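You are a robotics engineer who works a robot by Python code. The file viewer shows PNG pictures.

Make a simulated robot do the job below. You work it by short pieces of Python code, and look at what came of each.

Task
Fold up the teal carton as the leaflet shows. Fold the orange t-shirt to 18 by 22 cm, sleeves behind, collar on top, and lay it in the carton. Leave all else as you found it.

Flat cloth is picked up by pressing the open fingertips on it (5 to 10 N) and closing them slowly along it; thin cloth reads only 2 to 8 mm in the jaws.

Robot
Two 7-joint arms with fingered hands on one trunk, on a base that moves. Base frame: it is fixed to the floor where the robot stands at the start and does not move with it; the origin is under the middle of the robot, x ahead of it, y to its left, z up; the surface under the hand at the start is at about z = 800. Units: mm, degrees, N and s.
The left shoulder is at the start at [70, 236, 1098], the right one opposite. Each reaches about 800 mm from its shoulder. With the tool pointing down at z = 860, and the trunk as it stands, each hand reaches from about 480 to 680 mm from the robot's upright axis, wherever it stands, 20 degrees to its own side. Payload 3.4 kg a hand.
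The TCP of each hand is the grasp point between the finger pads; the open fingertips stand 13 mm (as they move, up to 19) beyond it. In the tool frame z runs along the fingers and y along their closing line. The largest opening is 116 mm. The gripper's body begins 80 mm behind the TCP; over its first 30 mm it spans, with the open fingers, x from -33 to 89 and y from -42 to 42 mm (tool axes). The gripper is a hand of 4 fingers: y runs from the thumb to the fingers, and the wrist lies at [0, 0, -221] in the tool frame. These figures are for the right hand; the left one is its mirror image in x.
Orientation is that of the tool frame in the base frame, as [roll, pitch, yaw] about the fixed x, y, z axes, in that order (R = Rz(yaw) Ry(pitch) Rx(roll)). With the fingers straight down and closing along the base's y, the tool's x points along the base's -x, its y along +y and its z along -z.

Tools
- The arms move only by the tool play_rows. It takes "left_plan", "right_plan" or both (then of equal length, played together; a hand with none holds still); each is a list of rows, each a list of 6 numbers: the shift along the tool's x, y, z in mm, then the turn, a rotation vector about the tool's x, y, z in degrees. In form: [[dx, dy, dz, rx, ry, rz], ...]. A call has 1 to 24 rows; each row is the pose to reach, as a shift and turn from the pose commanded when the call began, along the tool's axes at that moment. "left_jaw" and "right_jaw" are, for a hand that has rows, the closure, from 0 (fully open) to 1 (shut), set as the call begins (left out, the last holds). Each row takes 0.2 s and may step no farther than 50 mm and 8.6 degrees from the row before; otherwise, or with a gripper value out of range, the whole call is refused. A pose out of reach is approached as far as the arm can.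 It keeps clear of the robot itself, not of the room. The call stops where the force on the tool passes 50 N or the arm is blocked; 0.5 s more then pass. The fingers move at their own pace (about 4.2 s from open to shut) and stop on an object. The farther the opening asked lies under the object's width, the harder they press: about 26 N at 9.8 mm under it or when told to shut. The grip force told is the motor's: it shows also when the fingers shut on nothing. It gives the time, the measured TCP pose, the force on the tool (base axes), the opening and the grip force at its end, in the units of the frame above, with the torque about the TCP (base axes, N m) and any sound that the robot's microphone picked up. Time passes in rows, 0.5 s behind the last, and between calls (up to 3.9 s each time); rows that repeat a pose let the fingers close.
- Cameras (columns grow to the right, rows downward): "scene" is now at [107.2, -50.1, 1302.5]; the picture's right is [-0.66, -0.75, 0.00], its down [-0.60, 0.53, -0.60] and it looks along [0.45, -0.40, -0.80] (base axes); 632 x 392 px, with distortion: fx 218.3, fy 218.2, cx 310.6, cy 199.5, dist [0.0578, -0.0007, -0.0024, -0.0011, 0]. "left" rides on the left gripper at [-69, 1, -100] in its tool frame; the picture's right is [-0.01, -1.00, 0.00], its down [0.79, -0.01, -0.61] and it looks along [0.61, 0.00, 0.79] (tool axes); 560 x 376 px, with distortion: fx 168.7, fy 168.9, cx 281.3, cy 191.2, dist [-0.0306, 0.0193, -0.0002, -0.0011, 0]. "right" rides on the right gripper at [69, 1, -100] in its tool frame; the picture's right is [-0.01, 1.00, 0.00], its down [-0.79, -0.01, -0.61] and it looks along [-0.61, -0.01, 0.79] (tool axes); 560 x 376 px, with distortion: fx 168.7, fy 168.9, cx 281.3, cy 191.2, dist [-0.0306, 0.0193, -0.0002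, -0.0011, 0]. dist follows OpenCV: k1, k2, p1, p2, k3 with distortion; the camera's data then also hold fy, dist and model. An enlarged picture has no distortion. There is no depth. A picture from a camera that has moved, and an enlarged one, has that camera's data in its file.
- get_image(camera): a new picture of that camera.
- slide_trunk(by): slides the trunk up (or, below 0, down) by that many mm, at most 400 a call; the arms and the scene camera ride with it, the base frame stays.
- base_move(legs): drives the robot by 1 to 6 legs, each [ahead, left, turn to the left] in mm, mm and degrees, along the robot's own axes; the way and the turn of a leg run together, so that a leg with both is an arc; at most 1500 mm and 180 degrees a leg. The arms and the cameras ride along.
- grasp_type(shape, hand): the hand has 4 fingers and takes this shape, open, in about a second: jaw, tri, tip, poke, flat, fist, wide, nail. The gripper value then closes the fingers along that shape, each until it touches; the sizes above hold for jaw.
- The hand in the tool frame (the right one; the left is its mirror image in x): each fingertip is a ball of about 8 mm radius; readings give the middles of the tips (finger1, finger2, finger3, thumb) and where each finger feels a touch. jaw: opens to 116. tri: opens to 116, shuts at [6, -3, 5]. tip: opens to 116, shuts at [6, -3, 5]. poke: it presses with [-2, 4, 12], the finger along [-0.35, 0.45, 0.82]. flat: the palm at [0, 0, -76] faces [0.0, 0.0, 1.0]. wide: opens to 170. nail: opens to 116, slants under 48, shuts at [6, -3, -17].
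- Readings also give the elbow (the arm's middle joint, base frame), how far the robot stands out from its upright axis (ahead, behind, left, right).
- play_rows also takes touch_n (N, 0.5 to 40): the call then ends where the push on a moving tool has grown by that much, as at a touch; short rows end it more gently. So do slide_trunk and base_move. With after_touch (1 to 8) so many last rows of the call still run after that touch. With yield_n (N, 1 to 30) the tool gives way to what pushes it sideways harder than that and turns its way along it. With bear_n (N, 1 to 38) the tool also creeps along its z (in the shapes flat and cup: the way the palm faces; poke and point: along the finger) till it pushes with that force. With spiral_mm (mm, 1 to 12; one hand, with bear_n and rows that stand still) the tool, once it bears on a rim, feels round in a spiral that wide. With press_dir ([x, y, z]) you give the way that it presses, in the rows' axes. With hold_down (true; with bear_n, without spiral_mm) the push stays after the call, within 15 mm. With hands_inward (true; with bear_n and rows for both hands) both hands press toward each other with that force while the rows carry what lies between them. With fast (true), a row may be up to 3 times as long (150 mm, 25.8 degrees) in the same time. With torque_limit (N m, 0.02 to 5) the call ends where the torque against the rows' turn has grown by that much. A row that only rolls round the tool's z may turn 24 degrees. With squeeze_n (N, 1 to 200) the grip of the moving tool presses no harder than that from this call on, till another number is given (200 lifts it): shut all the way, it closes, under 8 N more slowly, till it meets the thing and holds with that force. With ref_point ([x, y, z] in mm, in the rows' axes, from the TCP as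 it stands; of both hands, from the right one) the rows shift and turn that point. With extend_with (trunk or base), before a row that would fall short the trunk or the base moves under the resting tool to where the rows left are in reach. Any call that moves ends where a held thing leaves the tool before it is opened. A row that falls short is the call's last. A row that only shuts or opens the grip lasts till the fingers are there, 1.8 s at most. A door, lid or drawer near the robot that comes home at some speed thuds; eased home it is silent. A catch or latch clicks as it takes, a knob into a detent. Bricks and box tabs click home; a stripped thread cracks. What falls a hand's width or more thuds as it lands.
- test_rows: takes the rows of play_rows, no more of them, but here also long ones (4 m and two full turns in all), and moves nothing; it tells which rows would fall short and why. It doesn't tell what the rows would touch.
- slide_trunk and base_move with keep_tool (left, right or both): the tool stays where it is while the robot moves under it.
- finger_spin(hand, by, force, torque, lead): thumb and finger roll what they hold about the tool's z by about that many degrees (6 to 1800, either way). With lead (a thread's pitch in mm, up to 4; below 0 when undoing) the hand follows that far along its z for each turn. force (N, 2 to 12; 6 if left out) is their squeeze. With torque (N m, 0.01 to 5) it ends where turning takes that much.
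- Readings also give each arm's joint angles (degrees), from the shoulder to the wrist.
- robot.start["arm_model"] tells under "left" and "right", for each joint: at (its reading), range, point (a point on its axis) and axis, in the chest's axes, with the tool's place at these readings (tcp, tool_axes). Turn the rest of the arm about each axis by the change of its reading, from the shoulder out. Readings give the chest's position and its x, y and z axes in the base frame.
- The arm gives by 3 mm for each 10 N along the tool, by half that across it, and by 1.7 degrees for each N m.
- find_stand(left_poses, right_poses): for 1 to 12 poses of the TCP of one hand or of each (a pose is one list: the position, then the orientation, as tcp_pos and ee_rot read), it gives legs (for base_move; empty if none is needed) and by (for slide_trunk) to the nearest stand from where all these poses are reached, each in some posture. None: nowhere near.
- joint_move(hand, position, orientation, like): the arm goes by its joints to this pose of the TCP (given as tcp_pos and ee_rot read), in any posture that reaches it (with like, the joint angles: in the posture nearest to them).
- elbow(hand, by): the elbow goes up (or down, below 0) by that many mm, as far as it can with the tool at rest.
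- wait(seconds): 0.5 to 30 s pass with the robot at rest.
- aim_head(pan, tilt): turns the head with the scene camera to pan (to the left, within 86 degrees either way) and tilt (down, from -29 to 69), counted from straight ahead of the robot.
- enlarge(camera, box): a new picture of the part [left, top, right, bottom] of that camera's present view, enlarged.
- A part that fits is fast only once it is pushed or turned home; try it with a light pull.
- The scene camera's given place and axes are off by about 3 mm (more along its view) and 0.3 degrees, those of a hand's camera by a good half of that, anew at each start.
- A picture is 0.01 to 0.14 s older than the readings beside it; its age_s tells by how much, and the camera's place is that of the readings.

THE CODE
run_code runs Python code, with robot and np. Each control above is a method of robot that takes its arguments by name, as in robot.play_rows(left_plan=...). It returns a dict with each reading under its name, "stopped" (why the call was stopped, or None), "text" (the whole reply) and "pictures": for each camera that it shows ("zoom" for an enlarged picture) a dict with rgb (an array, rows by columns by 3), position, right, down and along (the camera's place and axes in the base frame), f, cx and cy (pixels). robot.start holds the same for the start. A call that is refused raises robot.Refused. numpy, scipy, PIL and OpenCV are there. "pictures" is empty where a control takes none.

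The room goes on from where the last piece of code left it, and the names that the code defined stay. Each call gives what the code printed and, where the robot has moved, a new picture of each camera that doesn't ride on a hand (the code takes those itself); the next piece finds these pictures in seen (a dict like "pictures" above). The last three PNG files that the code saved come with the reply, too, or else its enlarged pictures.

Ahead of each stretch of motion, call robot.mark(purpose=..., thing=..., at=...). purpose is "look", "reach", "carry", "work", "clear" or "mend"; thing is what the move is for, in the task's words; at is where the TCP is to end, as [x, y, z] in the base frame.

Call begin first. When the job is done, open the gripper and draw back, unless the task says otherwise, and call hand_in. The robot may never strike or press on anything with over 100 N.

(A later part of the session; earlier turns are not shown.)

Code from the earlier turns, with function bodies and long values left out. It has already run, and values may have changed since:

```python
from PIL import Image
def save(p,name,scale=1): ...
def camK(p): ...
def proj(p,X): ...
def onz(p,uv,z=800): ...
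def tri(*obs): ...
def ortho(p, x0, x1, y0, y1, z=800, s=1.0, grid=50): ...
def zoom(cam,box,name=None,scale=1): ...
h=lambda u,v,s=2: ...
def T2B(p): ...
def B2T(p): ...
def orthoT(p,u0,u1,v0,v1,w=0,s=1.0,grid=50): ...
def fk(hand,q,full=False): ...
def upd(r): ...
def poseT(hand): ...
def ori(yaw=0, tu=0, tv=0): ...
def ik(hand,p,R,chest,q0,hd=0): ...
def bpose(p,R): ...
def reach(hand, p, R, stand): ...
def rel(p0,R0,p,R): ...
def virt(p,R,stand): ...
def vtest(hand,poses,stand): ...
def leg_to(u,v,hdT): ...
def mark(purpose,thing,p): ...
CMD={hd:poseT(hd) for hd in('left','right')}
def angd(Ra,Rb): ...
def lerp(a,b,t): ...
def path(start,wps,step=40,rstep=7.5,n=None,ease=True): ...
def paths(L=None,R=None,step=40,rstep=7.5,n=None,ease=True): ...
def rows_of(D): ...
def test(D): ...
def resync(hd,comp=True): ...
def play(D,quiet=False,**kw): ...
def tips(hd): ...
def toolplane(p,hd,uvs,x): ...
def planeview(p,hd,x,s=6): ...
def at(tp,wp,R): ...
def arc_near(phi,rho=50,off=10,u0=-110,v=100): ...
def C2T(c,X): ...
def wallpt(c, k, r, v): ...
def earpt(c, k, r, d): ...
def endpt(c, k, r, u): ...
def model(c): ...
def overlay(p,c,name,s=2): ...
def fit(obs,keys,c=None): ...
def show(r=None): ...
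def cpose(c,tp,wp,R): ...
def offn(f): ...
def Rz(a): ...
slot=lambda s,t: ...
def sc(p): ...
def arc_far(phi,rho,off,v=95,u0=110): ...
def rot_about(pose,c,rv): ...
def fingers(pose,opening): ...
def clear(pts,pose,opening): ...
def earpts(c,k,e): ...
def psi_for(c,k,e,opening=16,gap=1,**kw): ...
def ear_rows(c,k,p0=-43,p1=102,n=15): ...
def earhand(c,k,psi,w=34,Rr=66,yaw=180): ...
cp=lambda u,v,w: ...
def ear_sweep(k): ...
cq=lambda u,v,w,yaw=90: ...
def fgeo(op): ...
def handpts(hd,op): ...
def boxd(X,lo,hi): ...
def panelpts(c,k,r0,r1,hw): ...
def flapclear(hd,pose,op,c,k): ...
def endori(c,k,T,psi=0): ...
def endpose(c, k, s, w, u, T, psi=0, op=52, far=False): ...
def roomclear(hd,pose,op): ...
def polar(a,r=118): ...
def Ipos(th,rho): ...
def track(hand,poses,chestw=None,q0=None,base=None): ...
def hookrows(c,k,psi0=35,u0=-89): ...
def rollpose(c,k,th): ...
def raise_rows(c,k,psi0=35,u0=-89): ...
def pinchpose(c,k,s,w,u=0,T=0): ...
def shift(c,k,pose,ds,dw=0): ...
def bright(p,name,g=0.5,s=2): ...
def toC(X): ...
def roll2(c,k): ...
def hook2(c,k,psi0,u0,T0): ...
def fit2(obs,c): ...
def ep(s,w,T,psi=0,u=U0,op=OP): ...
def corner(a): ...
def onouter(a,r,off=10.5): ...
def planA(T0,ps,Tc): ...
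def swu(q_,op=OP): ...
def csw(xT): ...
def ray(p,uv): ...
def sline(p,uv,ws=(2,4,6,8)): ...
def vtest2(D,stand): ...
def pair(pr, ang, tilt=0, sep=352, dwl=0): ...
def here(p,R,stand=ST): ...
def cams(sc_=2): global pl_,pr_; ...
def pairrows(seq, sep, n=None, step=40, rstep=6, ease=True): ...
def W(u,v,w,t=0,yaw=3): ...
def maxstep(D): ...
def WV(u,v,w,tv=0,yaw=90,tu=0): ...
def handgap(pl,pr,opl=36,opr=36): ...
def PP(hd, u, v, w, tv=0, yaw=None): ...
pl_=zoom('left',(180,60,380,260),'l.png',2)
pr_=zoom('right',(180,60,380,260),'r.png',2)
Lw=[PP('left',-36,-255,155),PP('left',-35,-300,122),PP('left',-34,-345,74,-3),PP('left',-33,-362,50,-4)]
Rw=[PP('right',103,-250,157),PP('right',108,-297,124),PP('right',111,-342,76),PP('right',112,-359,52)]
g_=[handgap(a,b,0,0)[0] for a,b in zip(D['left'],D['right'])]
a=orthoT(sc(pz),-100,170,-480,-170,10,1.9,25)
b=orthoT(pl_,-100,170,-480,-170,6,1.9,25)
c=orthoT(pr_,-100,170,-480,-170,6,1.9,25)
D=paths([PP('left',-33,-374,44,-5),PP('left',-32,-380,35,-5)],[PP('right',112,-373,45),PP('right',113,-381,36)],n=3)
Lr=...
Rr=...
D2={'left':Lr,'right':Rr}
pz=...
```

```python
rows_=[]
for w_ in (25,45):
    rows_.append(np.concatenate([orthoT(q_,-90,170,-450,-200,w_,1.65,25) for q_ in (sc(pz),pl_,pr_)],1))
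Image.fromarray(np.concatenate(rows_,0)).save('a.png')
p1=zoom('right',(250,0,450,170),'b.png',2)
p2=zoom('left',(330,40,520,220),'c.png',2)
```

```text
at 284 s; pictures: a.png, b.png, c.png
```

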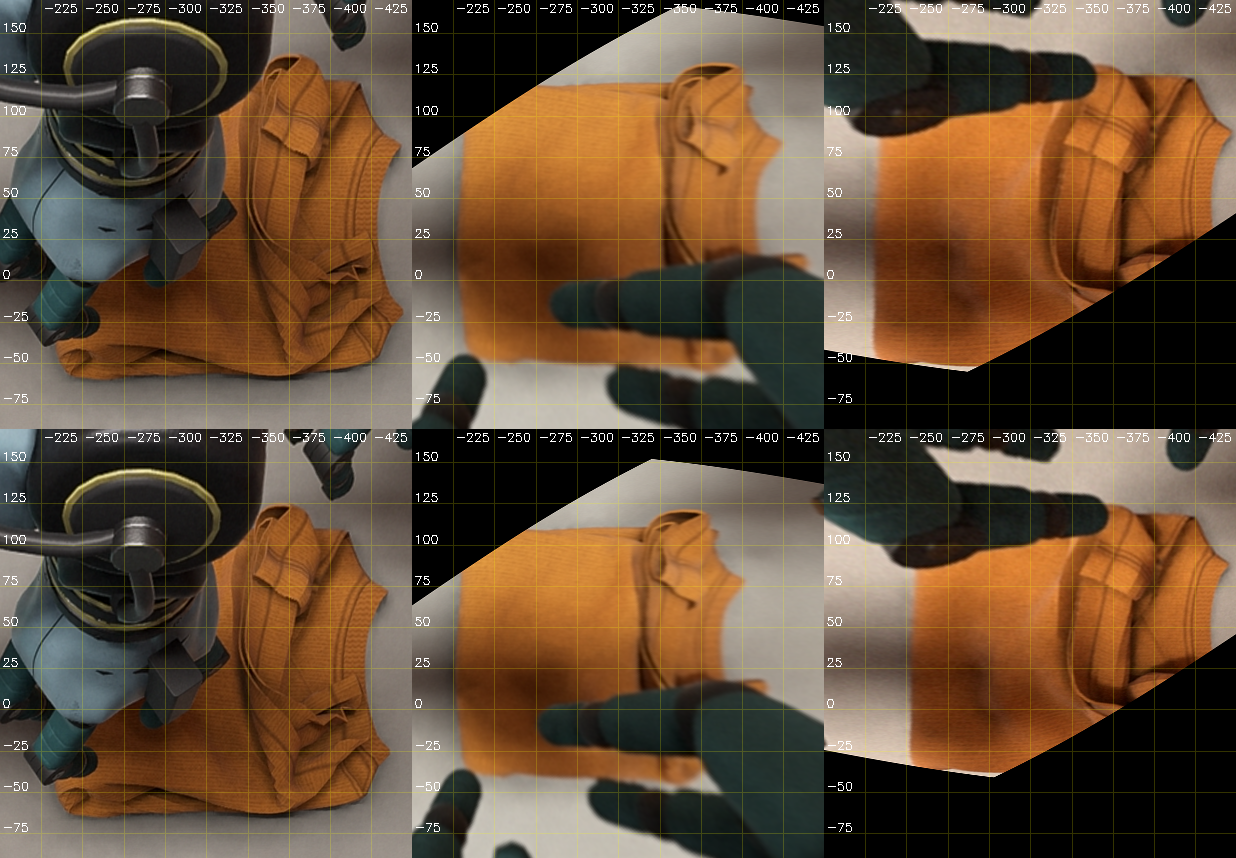

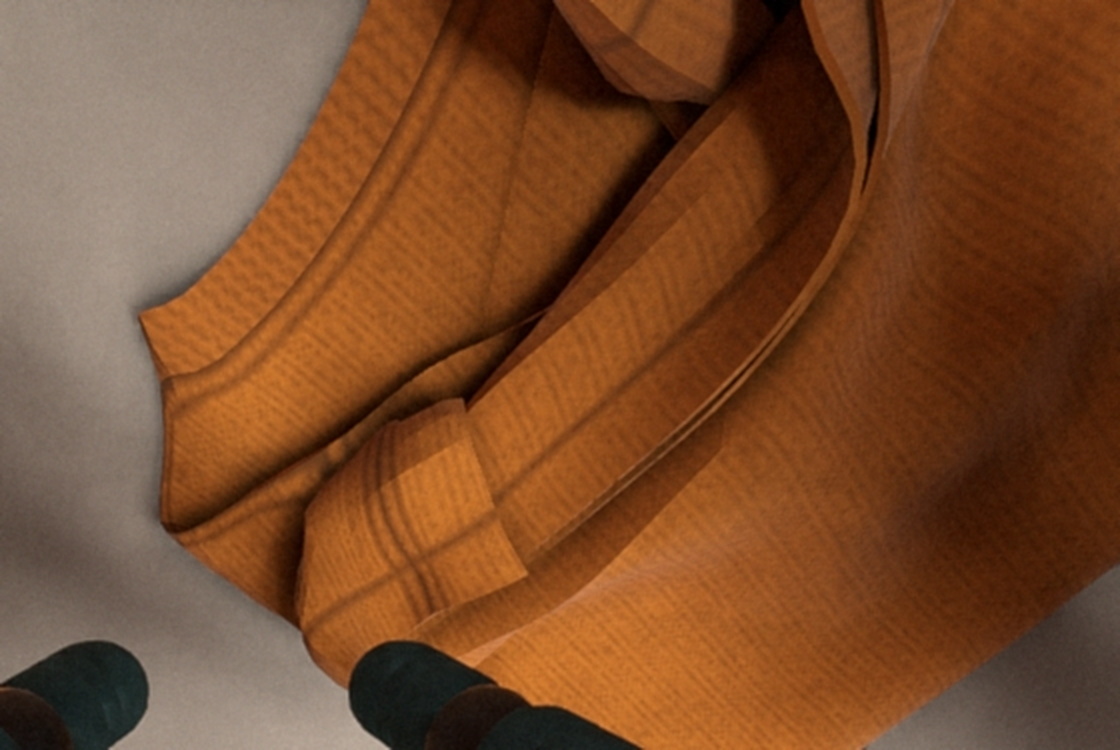

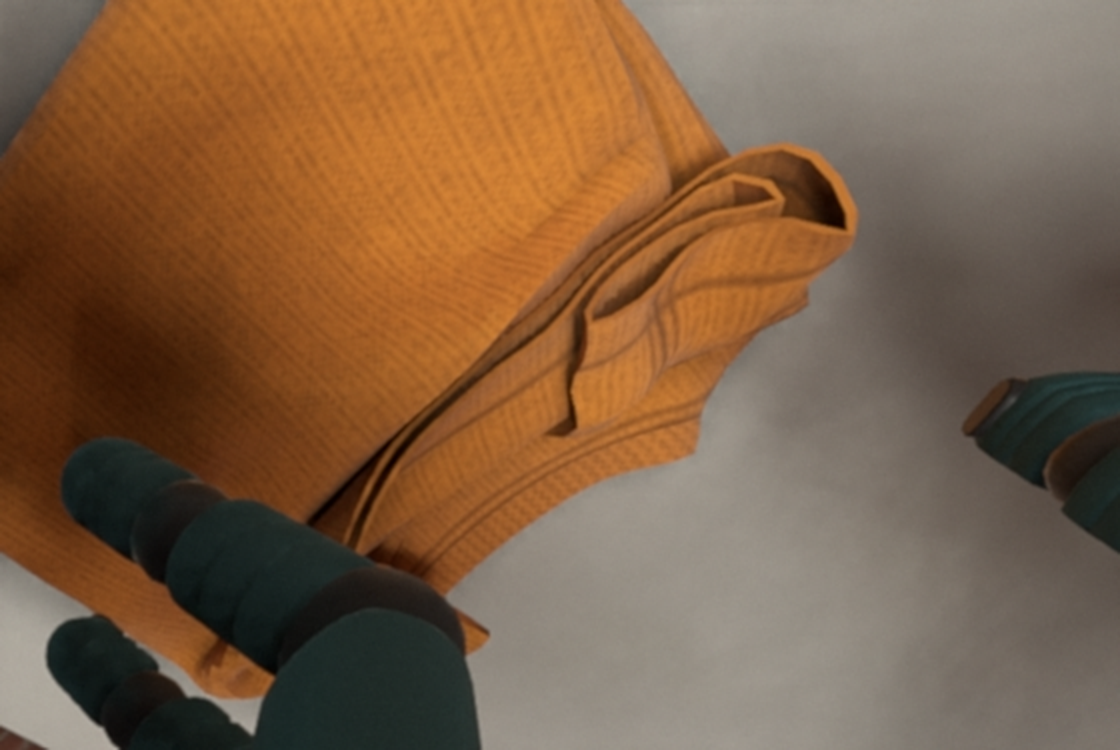

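```python
def tipat(hd,side,op,u,v,w,tv,yaw=90,tu=0):   # pose with the middle of the +y (side=1) or -y (side=-1) fingertips at (u,v,w)
    return at((0,side*(8+op/2),5),(u,v,w),ori(yaw,tu,tv))
OPF=34
GLf=tipat('left',-1,OPF,101.5,-264,20,-13); GRf=tipat('right',-1,OPF,-38.5,-268,20,-13)
SW=[tipat('right',1,30,74,v,w,t) for v,w,t in((-322,48,30),(-324,32,30),(-345,30,30),(-375,33,30),(-405,29,30),(-440,24,30),(-450,45,26))]
print(GLf[0],GRf[0],handgap(GLf,GRf,OPF,OPF),[handgap(GLf,s,OPF,30)[0] for s in SW])
up=lambda P,d:(P[0]+np.array(d,float),P[1])
print(test({'left':[GLf]*len(SW)+[GLf,up(GLf,(0,-110,150)),(GLf[0]+[0,-170,290],ori(90))],'right':SW+[GRf,up(GRf,(0,-110,150)),(GRf[0]+[0,-170,290],ori(90))]}))
def both(u,v,w,tv=0,s=140,yaw=90): return (np.array([u+s/2,v,w],float),ori(yaw,0,tv)),(np.array([u-s/2,v,w],float),ori(yaw,0,tv))
CS=[both(32,150,300),both(32,375,300),both(32,375,225),both(32,270,125),both(32,170,35,0),both(32,170,35,15),both(32,170,120)]
for st in [(-420,220,0,0),(-420,200,0,0),(-400,170,0,0),(-420,200,-5,0),(-400,170,5,0)]:
    print(st,vtest2({'left':[c[0] for c in CS],'right':[c[1] for c in CS]},st))
```

```text
[ 101.5 -238.5   19.2] [ -38.5 -242.5   19.2] (0, [50.0, 0.0, -120.0], [-50.0, 0.0, -120.0]) [36, 40, 61, 90, 120, 156, 162]
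10 rows: left hand would fall short: row 10 (row 10: joint 2 at its end (1 is at the shoulder); short by 74.0 mm and 6.0 degrees; no clear posture reaches the last pose from here; it does with the base 0.0 mm ahead and -100.0 to the left; with extend_with the robot looks for a place from which the rows are in reach) | right hand would fall short: row 10 (row 10: joint 4 at its end (1 is at the shoulder); short by 114.0 mm and 10.0 degrees; another posture of the arm reaches the last pose; with extend_with the robot looks for a place from which the rows are in reach)
False
(-420, 220, 0, 0) right hand would fall short: row 1 (row 1: the arm would meet the other arm; short by 112.0 mm and 12.0 degrees; another posture of the arm reaches the last pose; with extend_with the robot looks for a place from which the rows are in reach)
(-420, 200, 0, 0) right hand would fall short: row 1 (row 1: the arm would meet the other arm; short by 116.0 mm and 12.0 degrees; the last pose is in reach with the trunk moved by -200.0 mm; with extend_with the robot looks for a place from which the rows are in reach)
(-400, 170, 0, 0) right hand would fall short: row 1, 2, 3 (row 1: the arm would meet the other arm; short by 127.0 mm and 12.0 degrees; the last pose is in reach with the trunk moved by -300.0 mm; with extend_with the robot looks for a place from which the rows are in reach)
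(-420, 200, -5, 0) right hand would fall short: row 2, 3 (row 2: the arm would meet the robot's body; short by 28.0 mm and 0.0 degrees; the last pose is in reach with the trunk moved by -250.0 mm; with extend_with the robot looks for a place from which the rows are in reach)
(-400, 170, 5, 0) right hand would fall short: row 1 (row 1: the arm would meet the other arm; short by 135.0 mm and 15.0 degrees; the last pose is in reach with the trunk moved by -250.0 mm; with extend_with the robot looks for a place from which the rows are in reach)
at 284 s; pictures: scene
```

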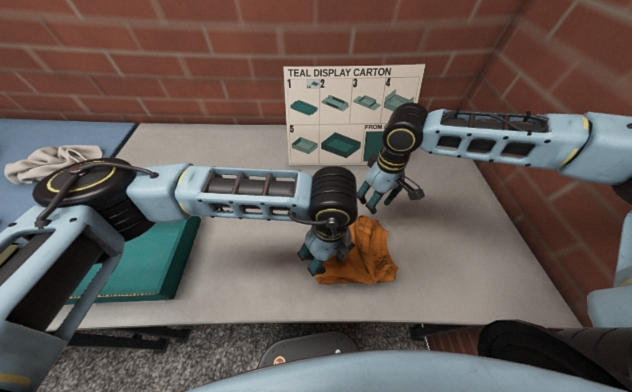

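```python
pq=sc(zoom('scene',(190,150,470,330)))
pq['position']=np.array(pq['position'])-[0,0,4.5]
P0=np.array([239.1,-309.9,15.]); R3=ori(3)
for x in (0,-33,-50,-55,-60,-65,-70,89):
    print(x,[((proj(pq,T2B(P0+R3@np.array([x,0,z])))+0.5)*2-0.5).round().tolist() for z in (-100,-120,-140)])
def fpair(u,v,w,tv,s=140,dv=2): return (np.array([u+s/2,v+dv,w],float),ori(90,0,tv)),(np.array([u-s/2,v-dv,w],float),ori(90,0,tv))
LF=[fpair(31.5,-240,25,-13),fpair(31.5,-255,100,-6),fpair(31.5,-262,200,0),fpair(31.5,-250,300,0)]
print(test({'left':[GLf,GLf,GLf]+[c[0] for c in LF],'right':[SW[-1],tipat('right',1,30,-10,-400,90,10),up(GRf,(0,-10,60))]+[c[1] for c in LF]}))
```

```text
0 [[681.0, 77.0], [685.0, 55.0], [688.0, 32.0]]
-33 [[731.0, 75.0], [736.0, 53.0], [741.0, 30.0]]
-50 [[756.0, 74.0], [762.0, 52.0], [767.0, 29.0]]
-55 [[764.0, 73.0], [769.0, 51.0], [775.0, 28.0]]
-60 [[771.0, 73.0], [777.0, 51.0], [783.0, 28.0]]
-65 [[779.0, 73.0], [785.0, 51.0], [791.0, 28.0]]
-70 [[786.0, 72.0], [793.0, 50.0], [799.0, 27.0]]
89 [[546.0, 83.0], [546.0, 61.0], [546.0, 38.0]]
7 rows: right hand would fall short: row 2, 3 (row 2: joint 4 at its end (1 is at the shoulder); short by 9.0 mm and 1.0 degrees; the last pose is in reach with the trunk moved by -100.0 mm; with extend_with the robot looks for a place from which the rows are in reach)
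False
at 284 s; pictures: scene, 550_zoom.png
```

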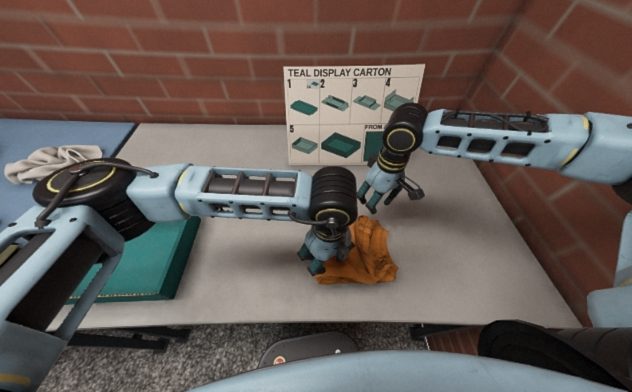

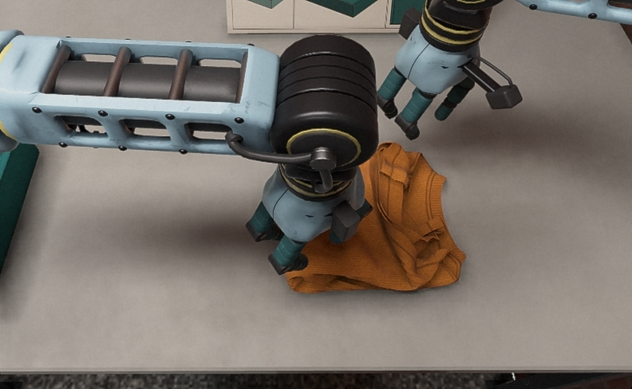

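```python
_hp=handpts
def handpts(hd,op):
    P_=_hp(hd,op).copy(); m=1 if hd=='right' else -1
    k=(P_[:,4]==2)&(P_[:,0]*m<0); P_[k,0]=-m*37; P_[k,3]=18; return P_
GLf=tipat('left',-1,OPF,101.5,-264,19,-9); GRf=tipat('right',-1,OPF,-38.5,-268,21,-11)
D=paths([(np.array([50,-243,92.]),ori(106,0,-4)),up(GLf,(-3,5,42)),GLf],[tipat('right',1,30,95,-360,92,12,110),tipat('right',1,30,77,-332,72,26,93),SW[0]],n=9)
g_=[handgap(a,b,34,30)[0] for a,b in zip(D['left'],D['right'])]; print(g_,maxstep(D))
if min(g_)>20 and test(D):
    mark('reach','orange t-shirt',GLf[0])
    r=play(D,quiet=True,left_jaw=1-OPF/116)
    r=play({'left':[CMD['left']]*4},bear_n=6,hold_down=True)
    cams(); pz=zoom('scene',(280,190,420,300),'z.png',2)
```

```text
[77, 71, 63, 54, 49, 48, 49, 43, 32] {'left': (np.float64(22.5), np.float64(5.4)), 'right': (np.float64(23.8), np.float64(5.7))}
9 rows: every row is in reach
stopped: None | clock 288.2
  > left_still pressing with: 6
left T [ 102.1 -238.9   18.5] z [0.0, -0.16, -0.99] y [-0.0, 0.99, -0.16] F [-0.1 -0.5  2.3] w 35.2 g 0.0 q [72.7, 9.5, -94.0, 83.9, -103.2, 73.1, -22.1]
right T [  73.9 -344.7   40.9] z [0.0, 0.5, -0.87] y [-0.01, 0.87, 0.5] F [ 0.2 -0.7  1.7] w 30.7 g 0.1 q [77.1, 71.8, -103.5, 121.9, 91.4, -45.6, -39.4]
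base T [-327.8 -231.1] 7.9 chest w 374
at 288 s; pictures: scene, l.png, r.png, z.png
```

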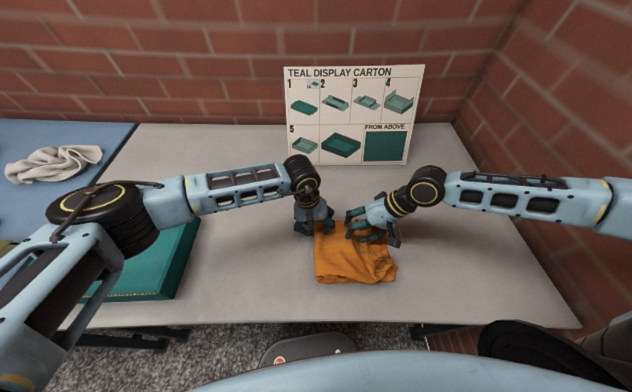

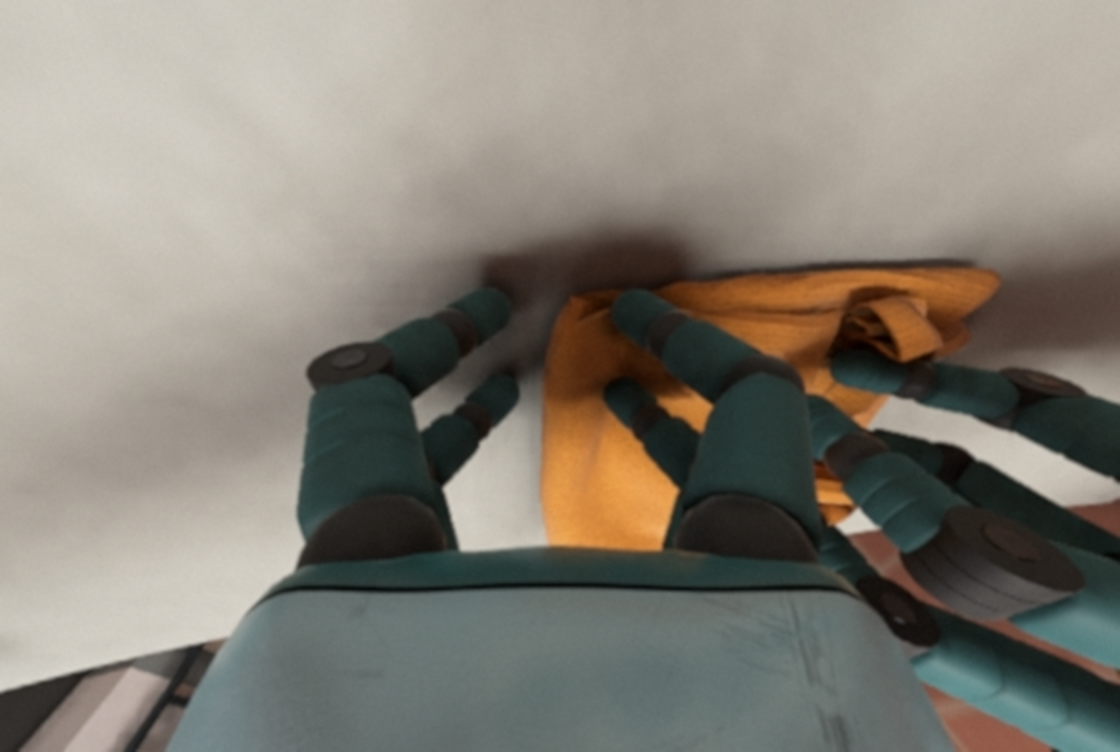

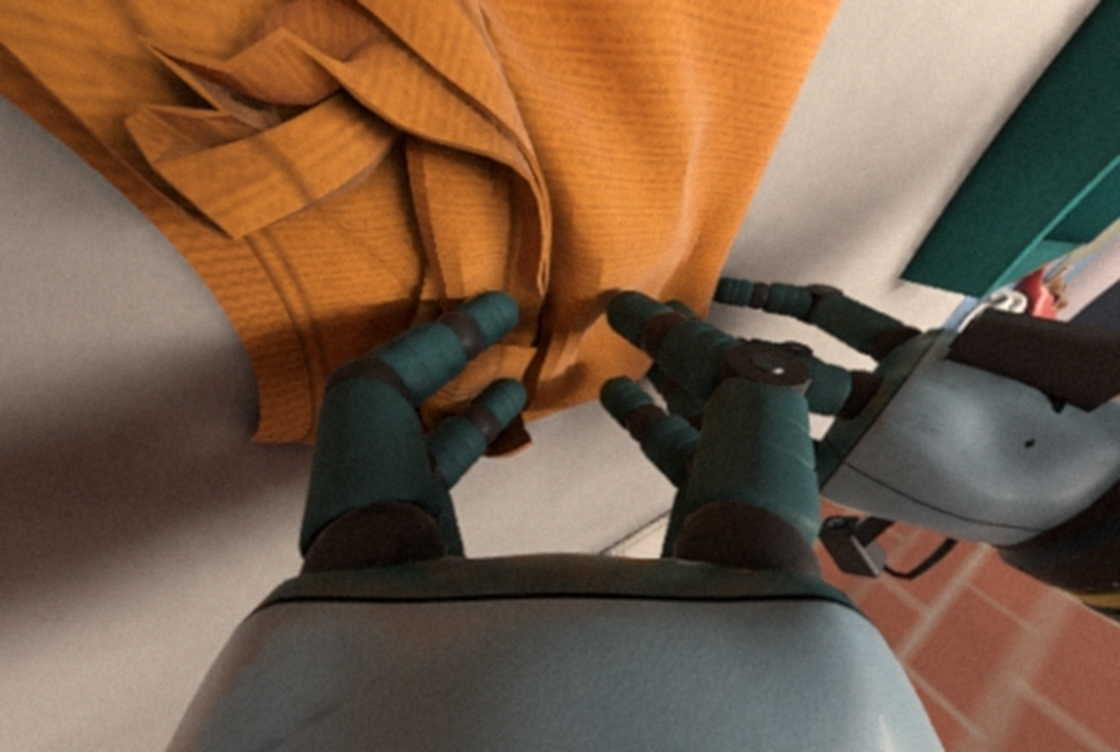

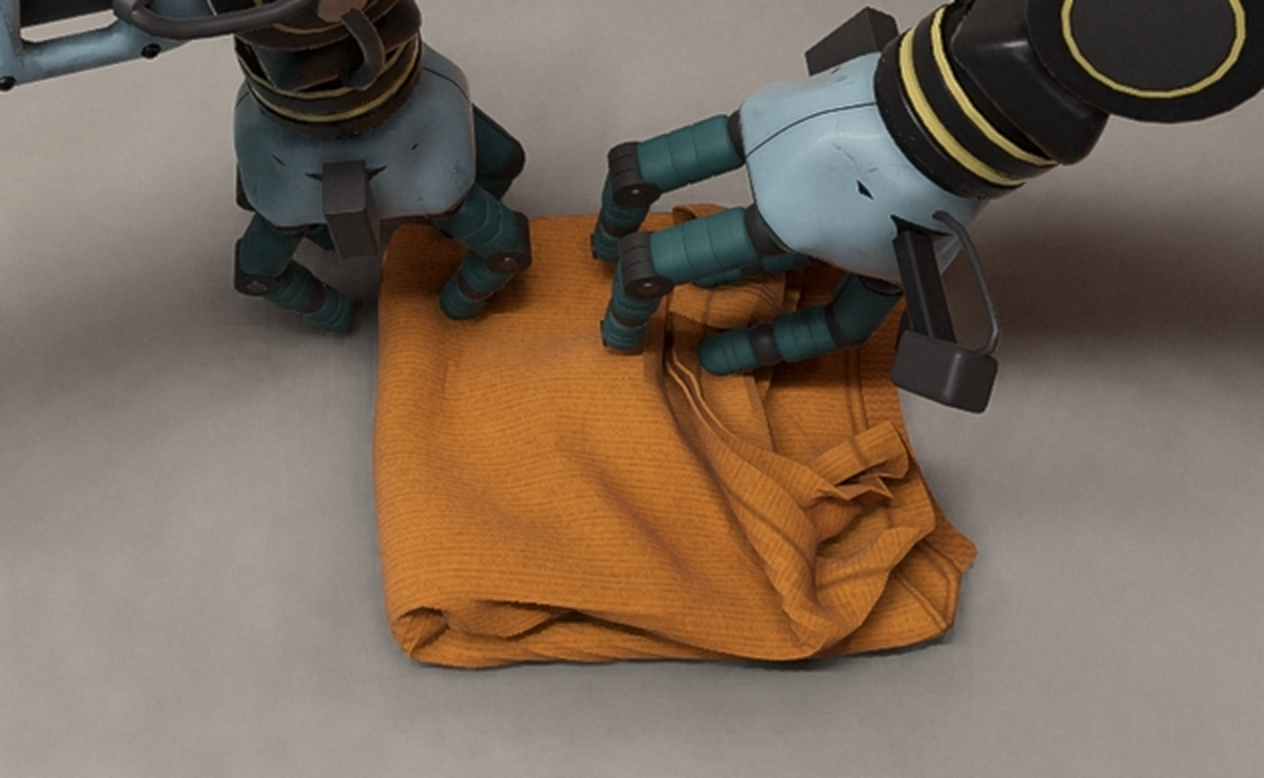

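```python
SW=[tipat('right',-1,30,74,v,w,t) for v,w,t in((-370,26,23),(-380,27,16),(-392,28,9),(-406,30,2),(-422,33,-5),(-440,35,-9),(-458,34,-10),(-476,33,-11),(-490,36,-11))]
print([np.round((s[0]+s[1]@[0,23,5])[1:]).tolist() for s in SW])
rows=SW+[tipat('right',-1,30,70,-496,55,-9),tipat('right',-1,30,62,-490,80,-7)]
g_=[handgap(poseT('left'),s,34,30)[0] for s in rows]; print(g_)
if min(g_)>15 and test({'right':rows}):
    mark('work','hem of the orange t-shirt',SW[-1][0])
    r=play({'right':rows}); cams(); pz=zoom('scene',(280,190,420,300),'z.png',2)
```

```text
[[-328.0, 44.0], [-336.0, 40.0], [-347.0, 35.0], [-360.0, 32.0], [-376.0, 29.0], [-395.0, 28.0], [-413.0, 26.0], [-431.0, 24.0], [-445.0, 27.0]]
[35, 40, 44, 50, 55, 57, 71, 85, 99, 115, 124]
11 rows: every row is in reach
stopped: None | clock 290.9
  > left_still pressing with: 6
  > left_touch: [[-17.4, 25.9, 14.2], [19.5, 26.1, 14.0], -, -]
left T [ 101.8 -239.3   17.7] z [-0.0, -0.16, -0.99] y [0.0, 0.99, -0.16] F [ 0.2 -0.4  6.6] w 33.7 g 0.0 q [72.6, 9.3, -94.0, 83.6, -103.0, 73.2, -22.6]
right T [  62.4 -467.1   82.1] z [0.0, -0.12, -0.99] y [-0.0, 0.99, -0.12] F [-0.2 -1.3 -0.5] w 30.4 g 0.1 q [92.2, 73.9, -107.0, 129.9, 77.5, -84.5, -25.0]
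base T [-327.7 -231.2] 7.9 chest w 373
at 291 s; pictures: scene, l.png, r.png, z.png
```

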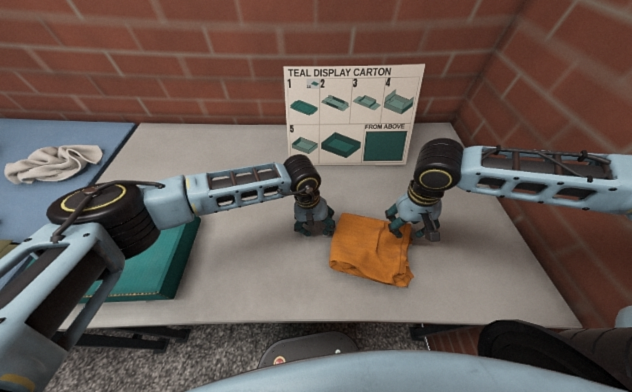

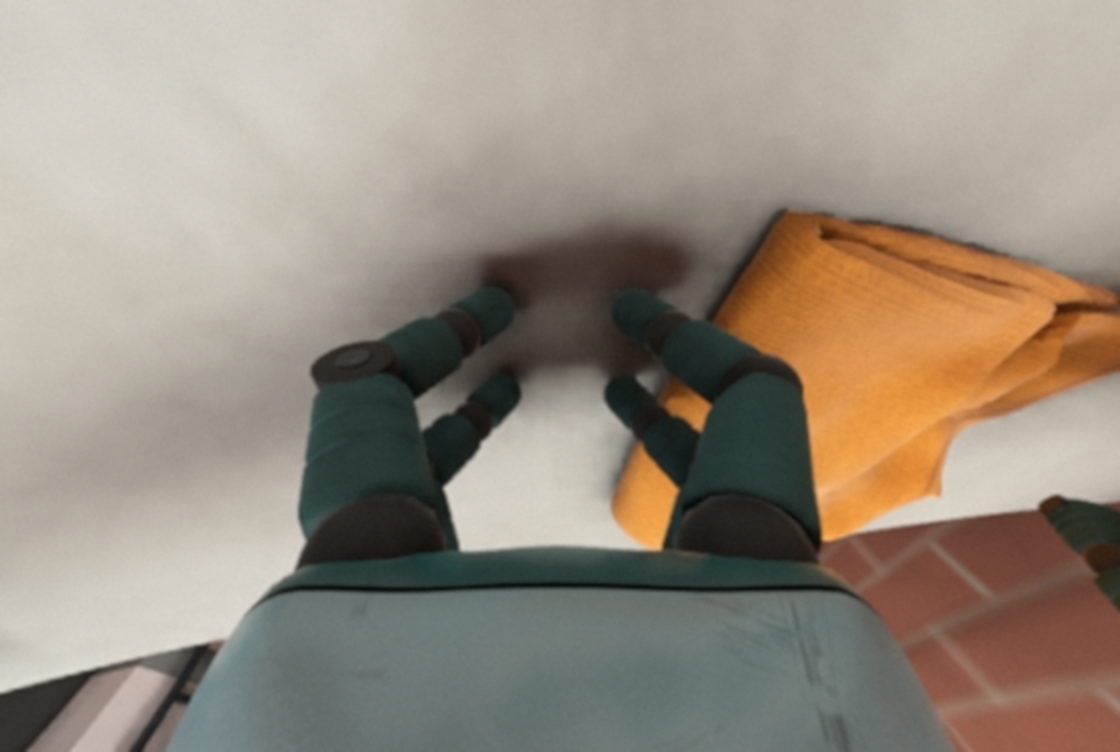

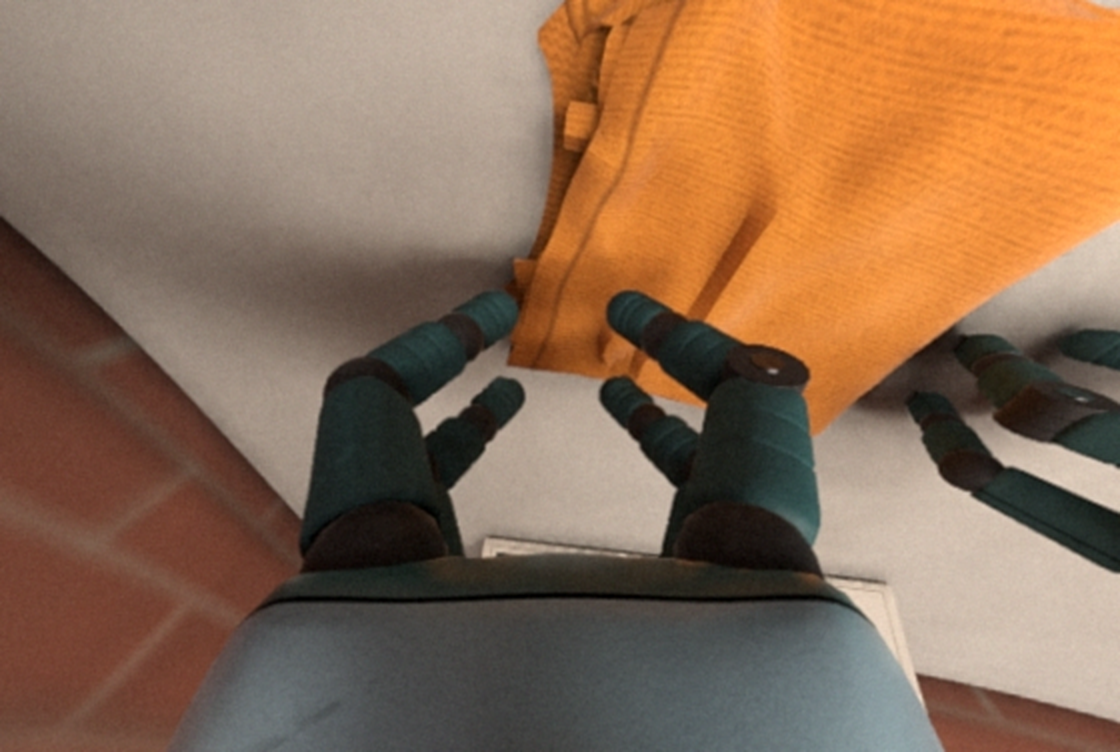

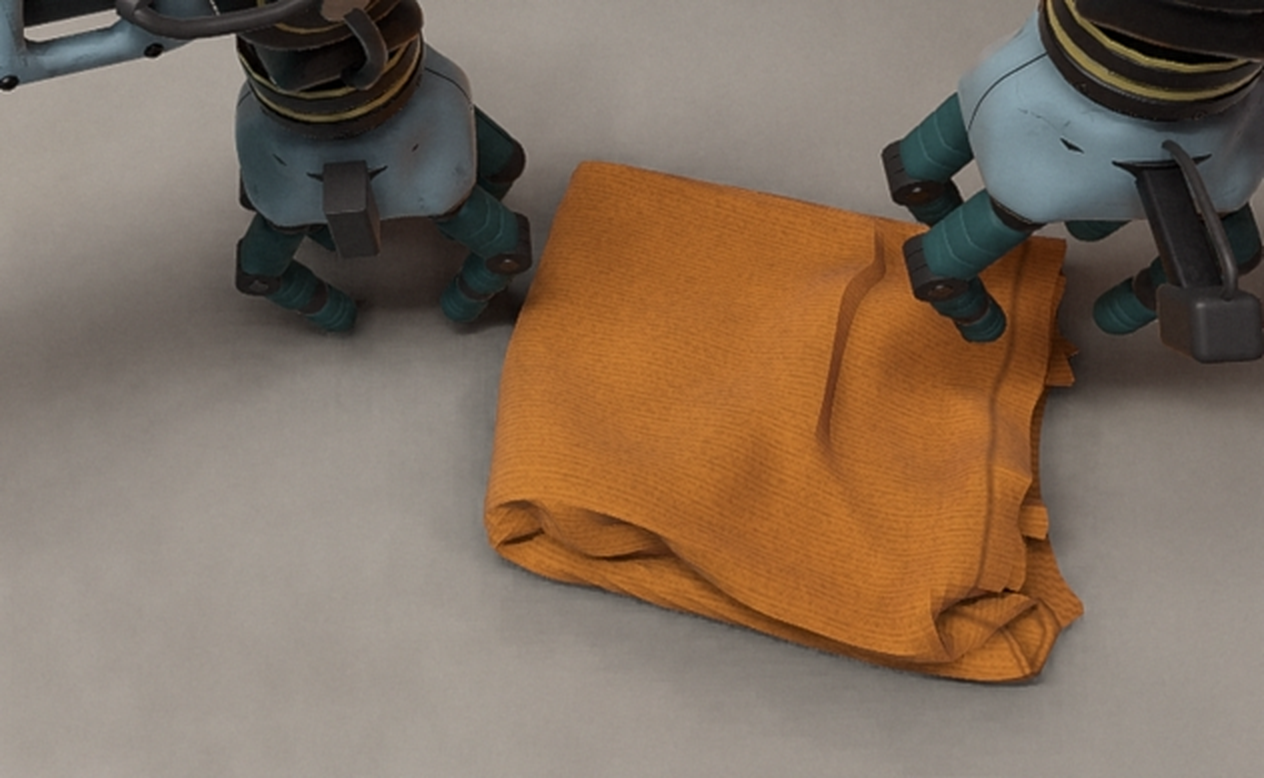

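```python
Zp=zoom('scene',(315,200,430,300))
a=orthoT(sc(Zp),-90,190,-510,-230,8,2.2,25); b=orthoT(pr_,-90,190,-510,-230,8,2.2,25)
Image.fromarray(np.concatenate([a,b],1)).save('a.png')
p2=zoom('left',(290,80,560,290),'c.png',2)
```

```text
at 291 s; pictures: a.png, c.png
```

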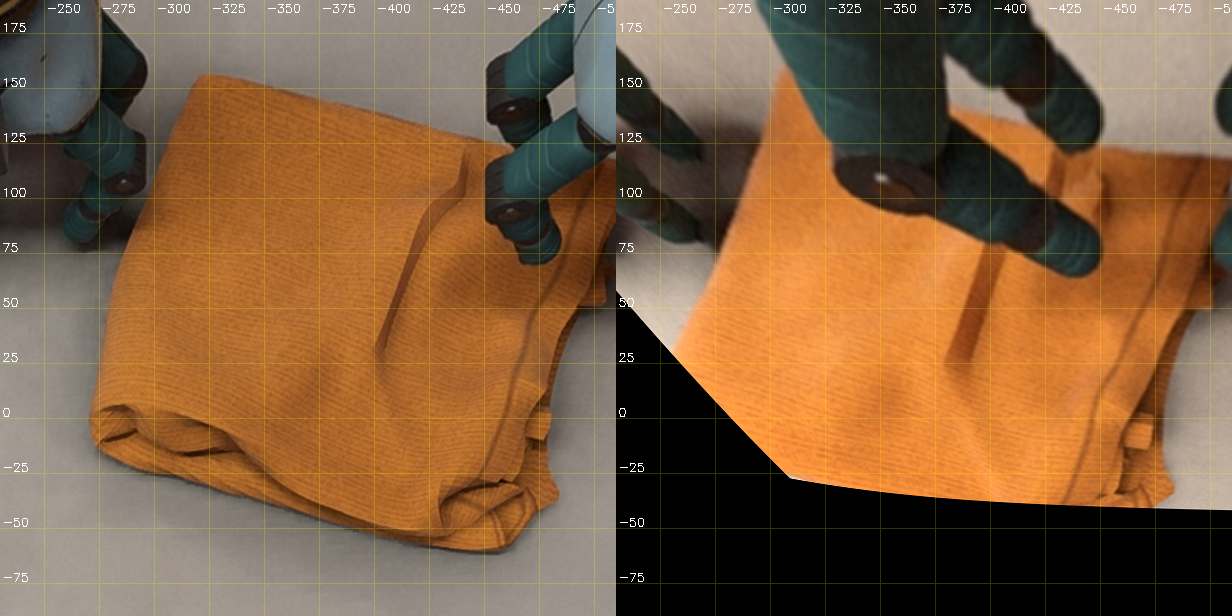

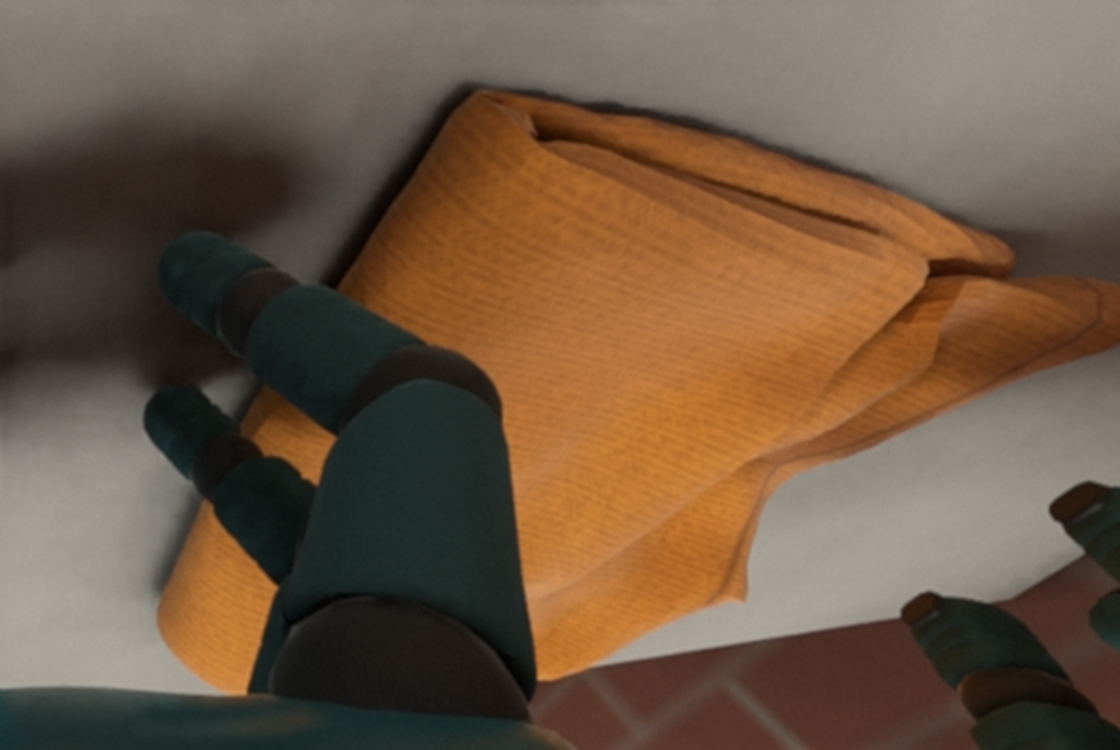

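```python
HD=-15; e_a=Rz(HD)@[0,-1,0]; e_n=Rz(HD)@[1,0,0]
def foldpose(n,a,w,tv,op=OPF):
    return at((0,-(8+op/2),5),n*e_n+a*e_a+[0,0,w],Rz(HD)@ori(90,0,tv))
GLf=foldpose(215,299,21,-5); GRf=foldpose(75,296,23,-6)
print(GLf[0],GRf[0],handgap(GLf,GRf,OPF,OPF))
resync('left'); pL=poseT('left')
Lw=[up(pL,(0,0,14)),up(lerp(pL,GLf,.25),(0,0,36)),up(lerp(pL,GLf,.8),(0,0,42)),up(GLf,(0,0,28)),GLf]
Rw=[(np.array([28,-420,88.]),Rz(-5)@ori(90,0,-2)),(np.array([-2,-340,76.]),Rz(-12)@ori(90,0,-3)),up(GRf,(0,0,30)),GRf]
D=paths(Lw,Rw,n=12)
g_=[handgap(a,b,34,34)[0] for a,b in zip(D['left'],D['right'])]; print(g_,maxstep(D))
def fpair(u,v,w,tv,hd=0,s=140):
    d=Rz(hd)@[s/2,0,0]; R=Rz(hd)@ori(90,0,tv); c=np.array([u,v,w],float); return (c+d,R),(c-d,R)
LF=[fpair(66,-302,40,-5,-15),fpair(55,-290,120,-3,-10),fpair(42,-265,210,0,-4),fpair(32,-235,300,0,0)]
ok=test({'left':D['left']+[c[0] for c in LF],'right':D['right']+[c[1] for c in LF]})
```

```text
[ 136.8 -320.    23.8] [   2.4 -280.8   25.4] (16, [0.0, 0.0, -221.0], [0.0, 0.0, -221.0])
[115, 104, 87, 65, 46, 28, 19, 11, 11, 16, 16, 16] {'left': (np.float64(13.8), np.float64(2.4)), 'right': (np.float64(22.2), np.float64(2.3))}
16 rows: every row is in reach
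at 291 s; pictures: scene
```

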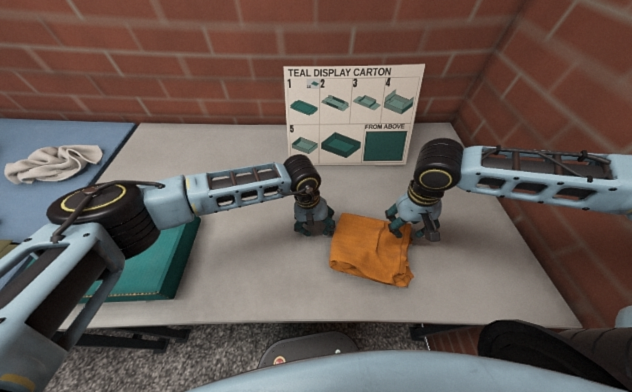

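```python
Dl=path(CMD['left'],Lw[:-1],n=8); Dr=path(CMD['right'],Rw[:-1],n=9)
D={'left':Dl+[up(GLf,(0,0,20)),up(GLf,(0,0,11)),up(GLf,(0,0,3)),GLf],'right':Dr+[up(GRf,(0,0,15)),up(GRf,(0,0,4)),GRf]}
g_=[handgap(a,b,34,34)[0] for a,b in zip(D['left'],D['right'])]; print(g_,maxstep(D))
if min(g_)>=14 and test(D):
    mark('reach','folded orange t-shirt',GRf[0])
    r=play(D,quiet=True,right_jaw=1-OPF/116)
    r=play({k:[CMD[k]]*6 for k in D},bear_n=7)
    cams(); pz=zoom('scene',(280,150,450,310),'z.png',2)
```

```text
[114, 97, 73, 50, 28, 18, 11, 14, 17, 16, 16, 16] {'left': (np.float64(16.6), np.float64(2.9)), 'right': (np.float64(25.9), np.float64(2.6))}
at 291 s; pictures: none, as the robot has not moved
```

```python
Rw=[(np.array([24,-420,88.]),Rz(-5)@ori(90,0,-2)),(np.array([-11,-338,74.]),Rz(-12)@ori(90,0,-3)),up(GRf,(-3,0,30))]
Dr=path(CMD['right'],Rw,n=9)
D['right']=Dr+[up(GRf,(0,0,15)),up(GRf,(0,0,4)),GRf]
g_=[handgap(a,b,34,34)[0] for a,b in zip(D['left'],D['right'])]; print(g_,maxstep(D))
if min(g_)>=14 and test(D):
    mark('reach','folded orange t-shirt',GRf[0])
    r=play(D,quiet=True,right_jaw=1-OPF/116)
    r=play({k:[CMD[k]]*6 for k in D},bear_n=7)
    cams(); pz=zoom('scene',(280,150,450,310),'z.png',2)
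```

```text
[114, 98, 76, 53, 33, 26, 19, 19, 19, 16, 16, 16] {'left': (np.float64(16.6), np.float64(2.9)), 'right': (np.float64(26.5), np.float64(2.6))}
12 rows: every row is in reach
stopped: None | clock 295.4
left T [ 136.  -320.6   19.2] z [-0.03, -0.09, -1.0] y [0.26, 0.96, -0.09] F [ 1.8 -0.3  6.8] w 34.3 g 0.0 q [73.4, -16.8, -94.0, 48.1, -98.4, 76.5, -47.2]
right T [   2.3 -281.6   19.1] z [-0.03, -0.1, -0.99] y [0.26, 0.96, -0.1] F [-0.8 -0.5  3.3] w 35.2 g 0.1 q [83.0, 33.0, -109.4, 121.2, 74.9, -79.1, 24.1]
base T [-327.7 -231.2] 7.9 chest w 373
at 296 s; pictures: scene, l.png, r.png, z.png
```

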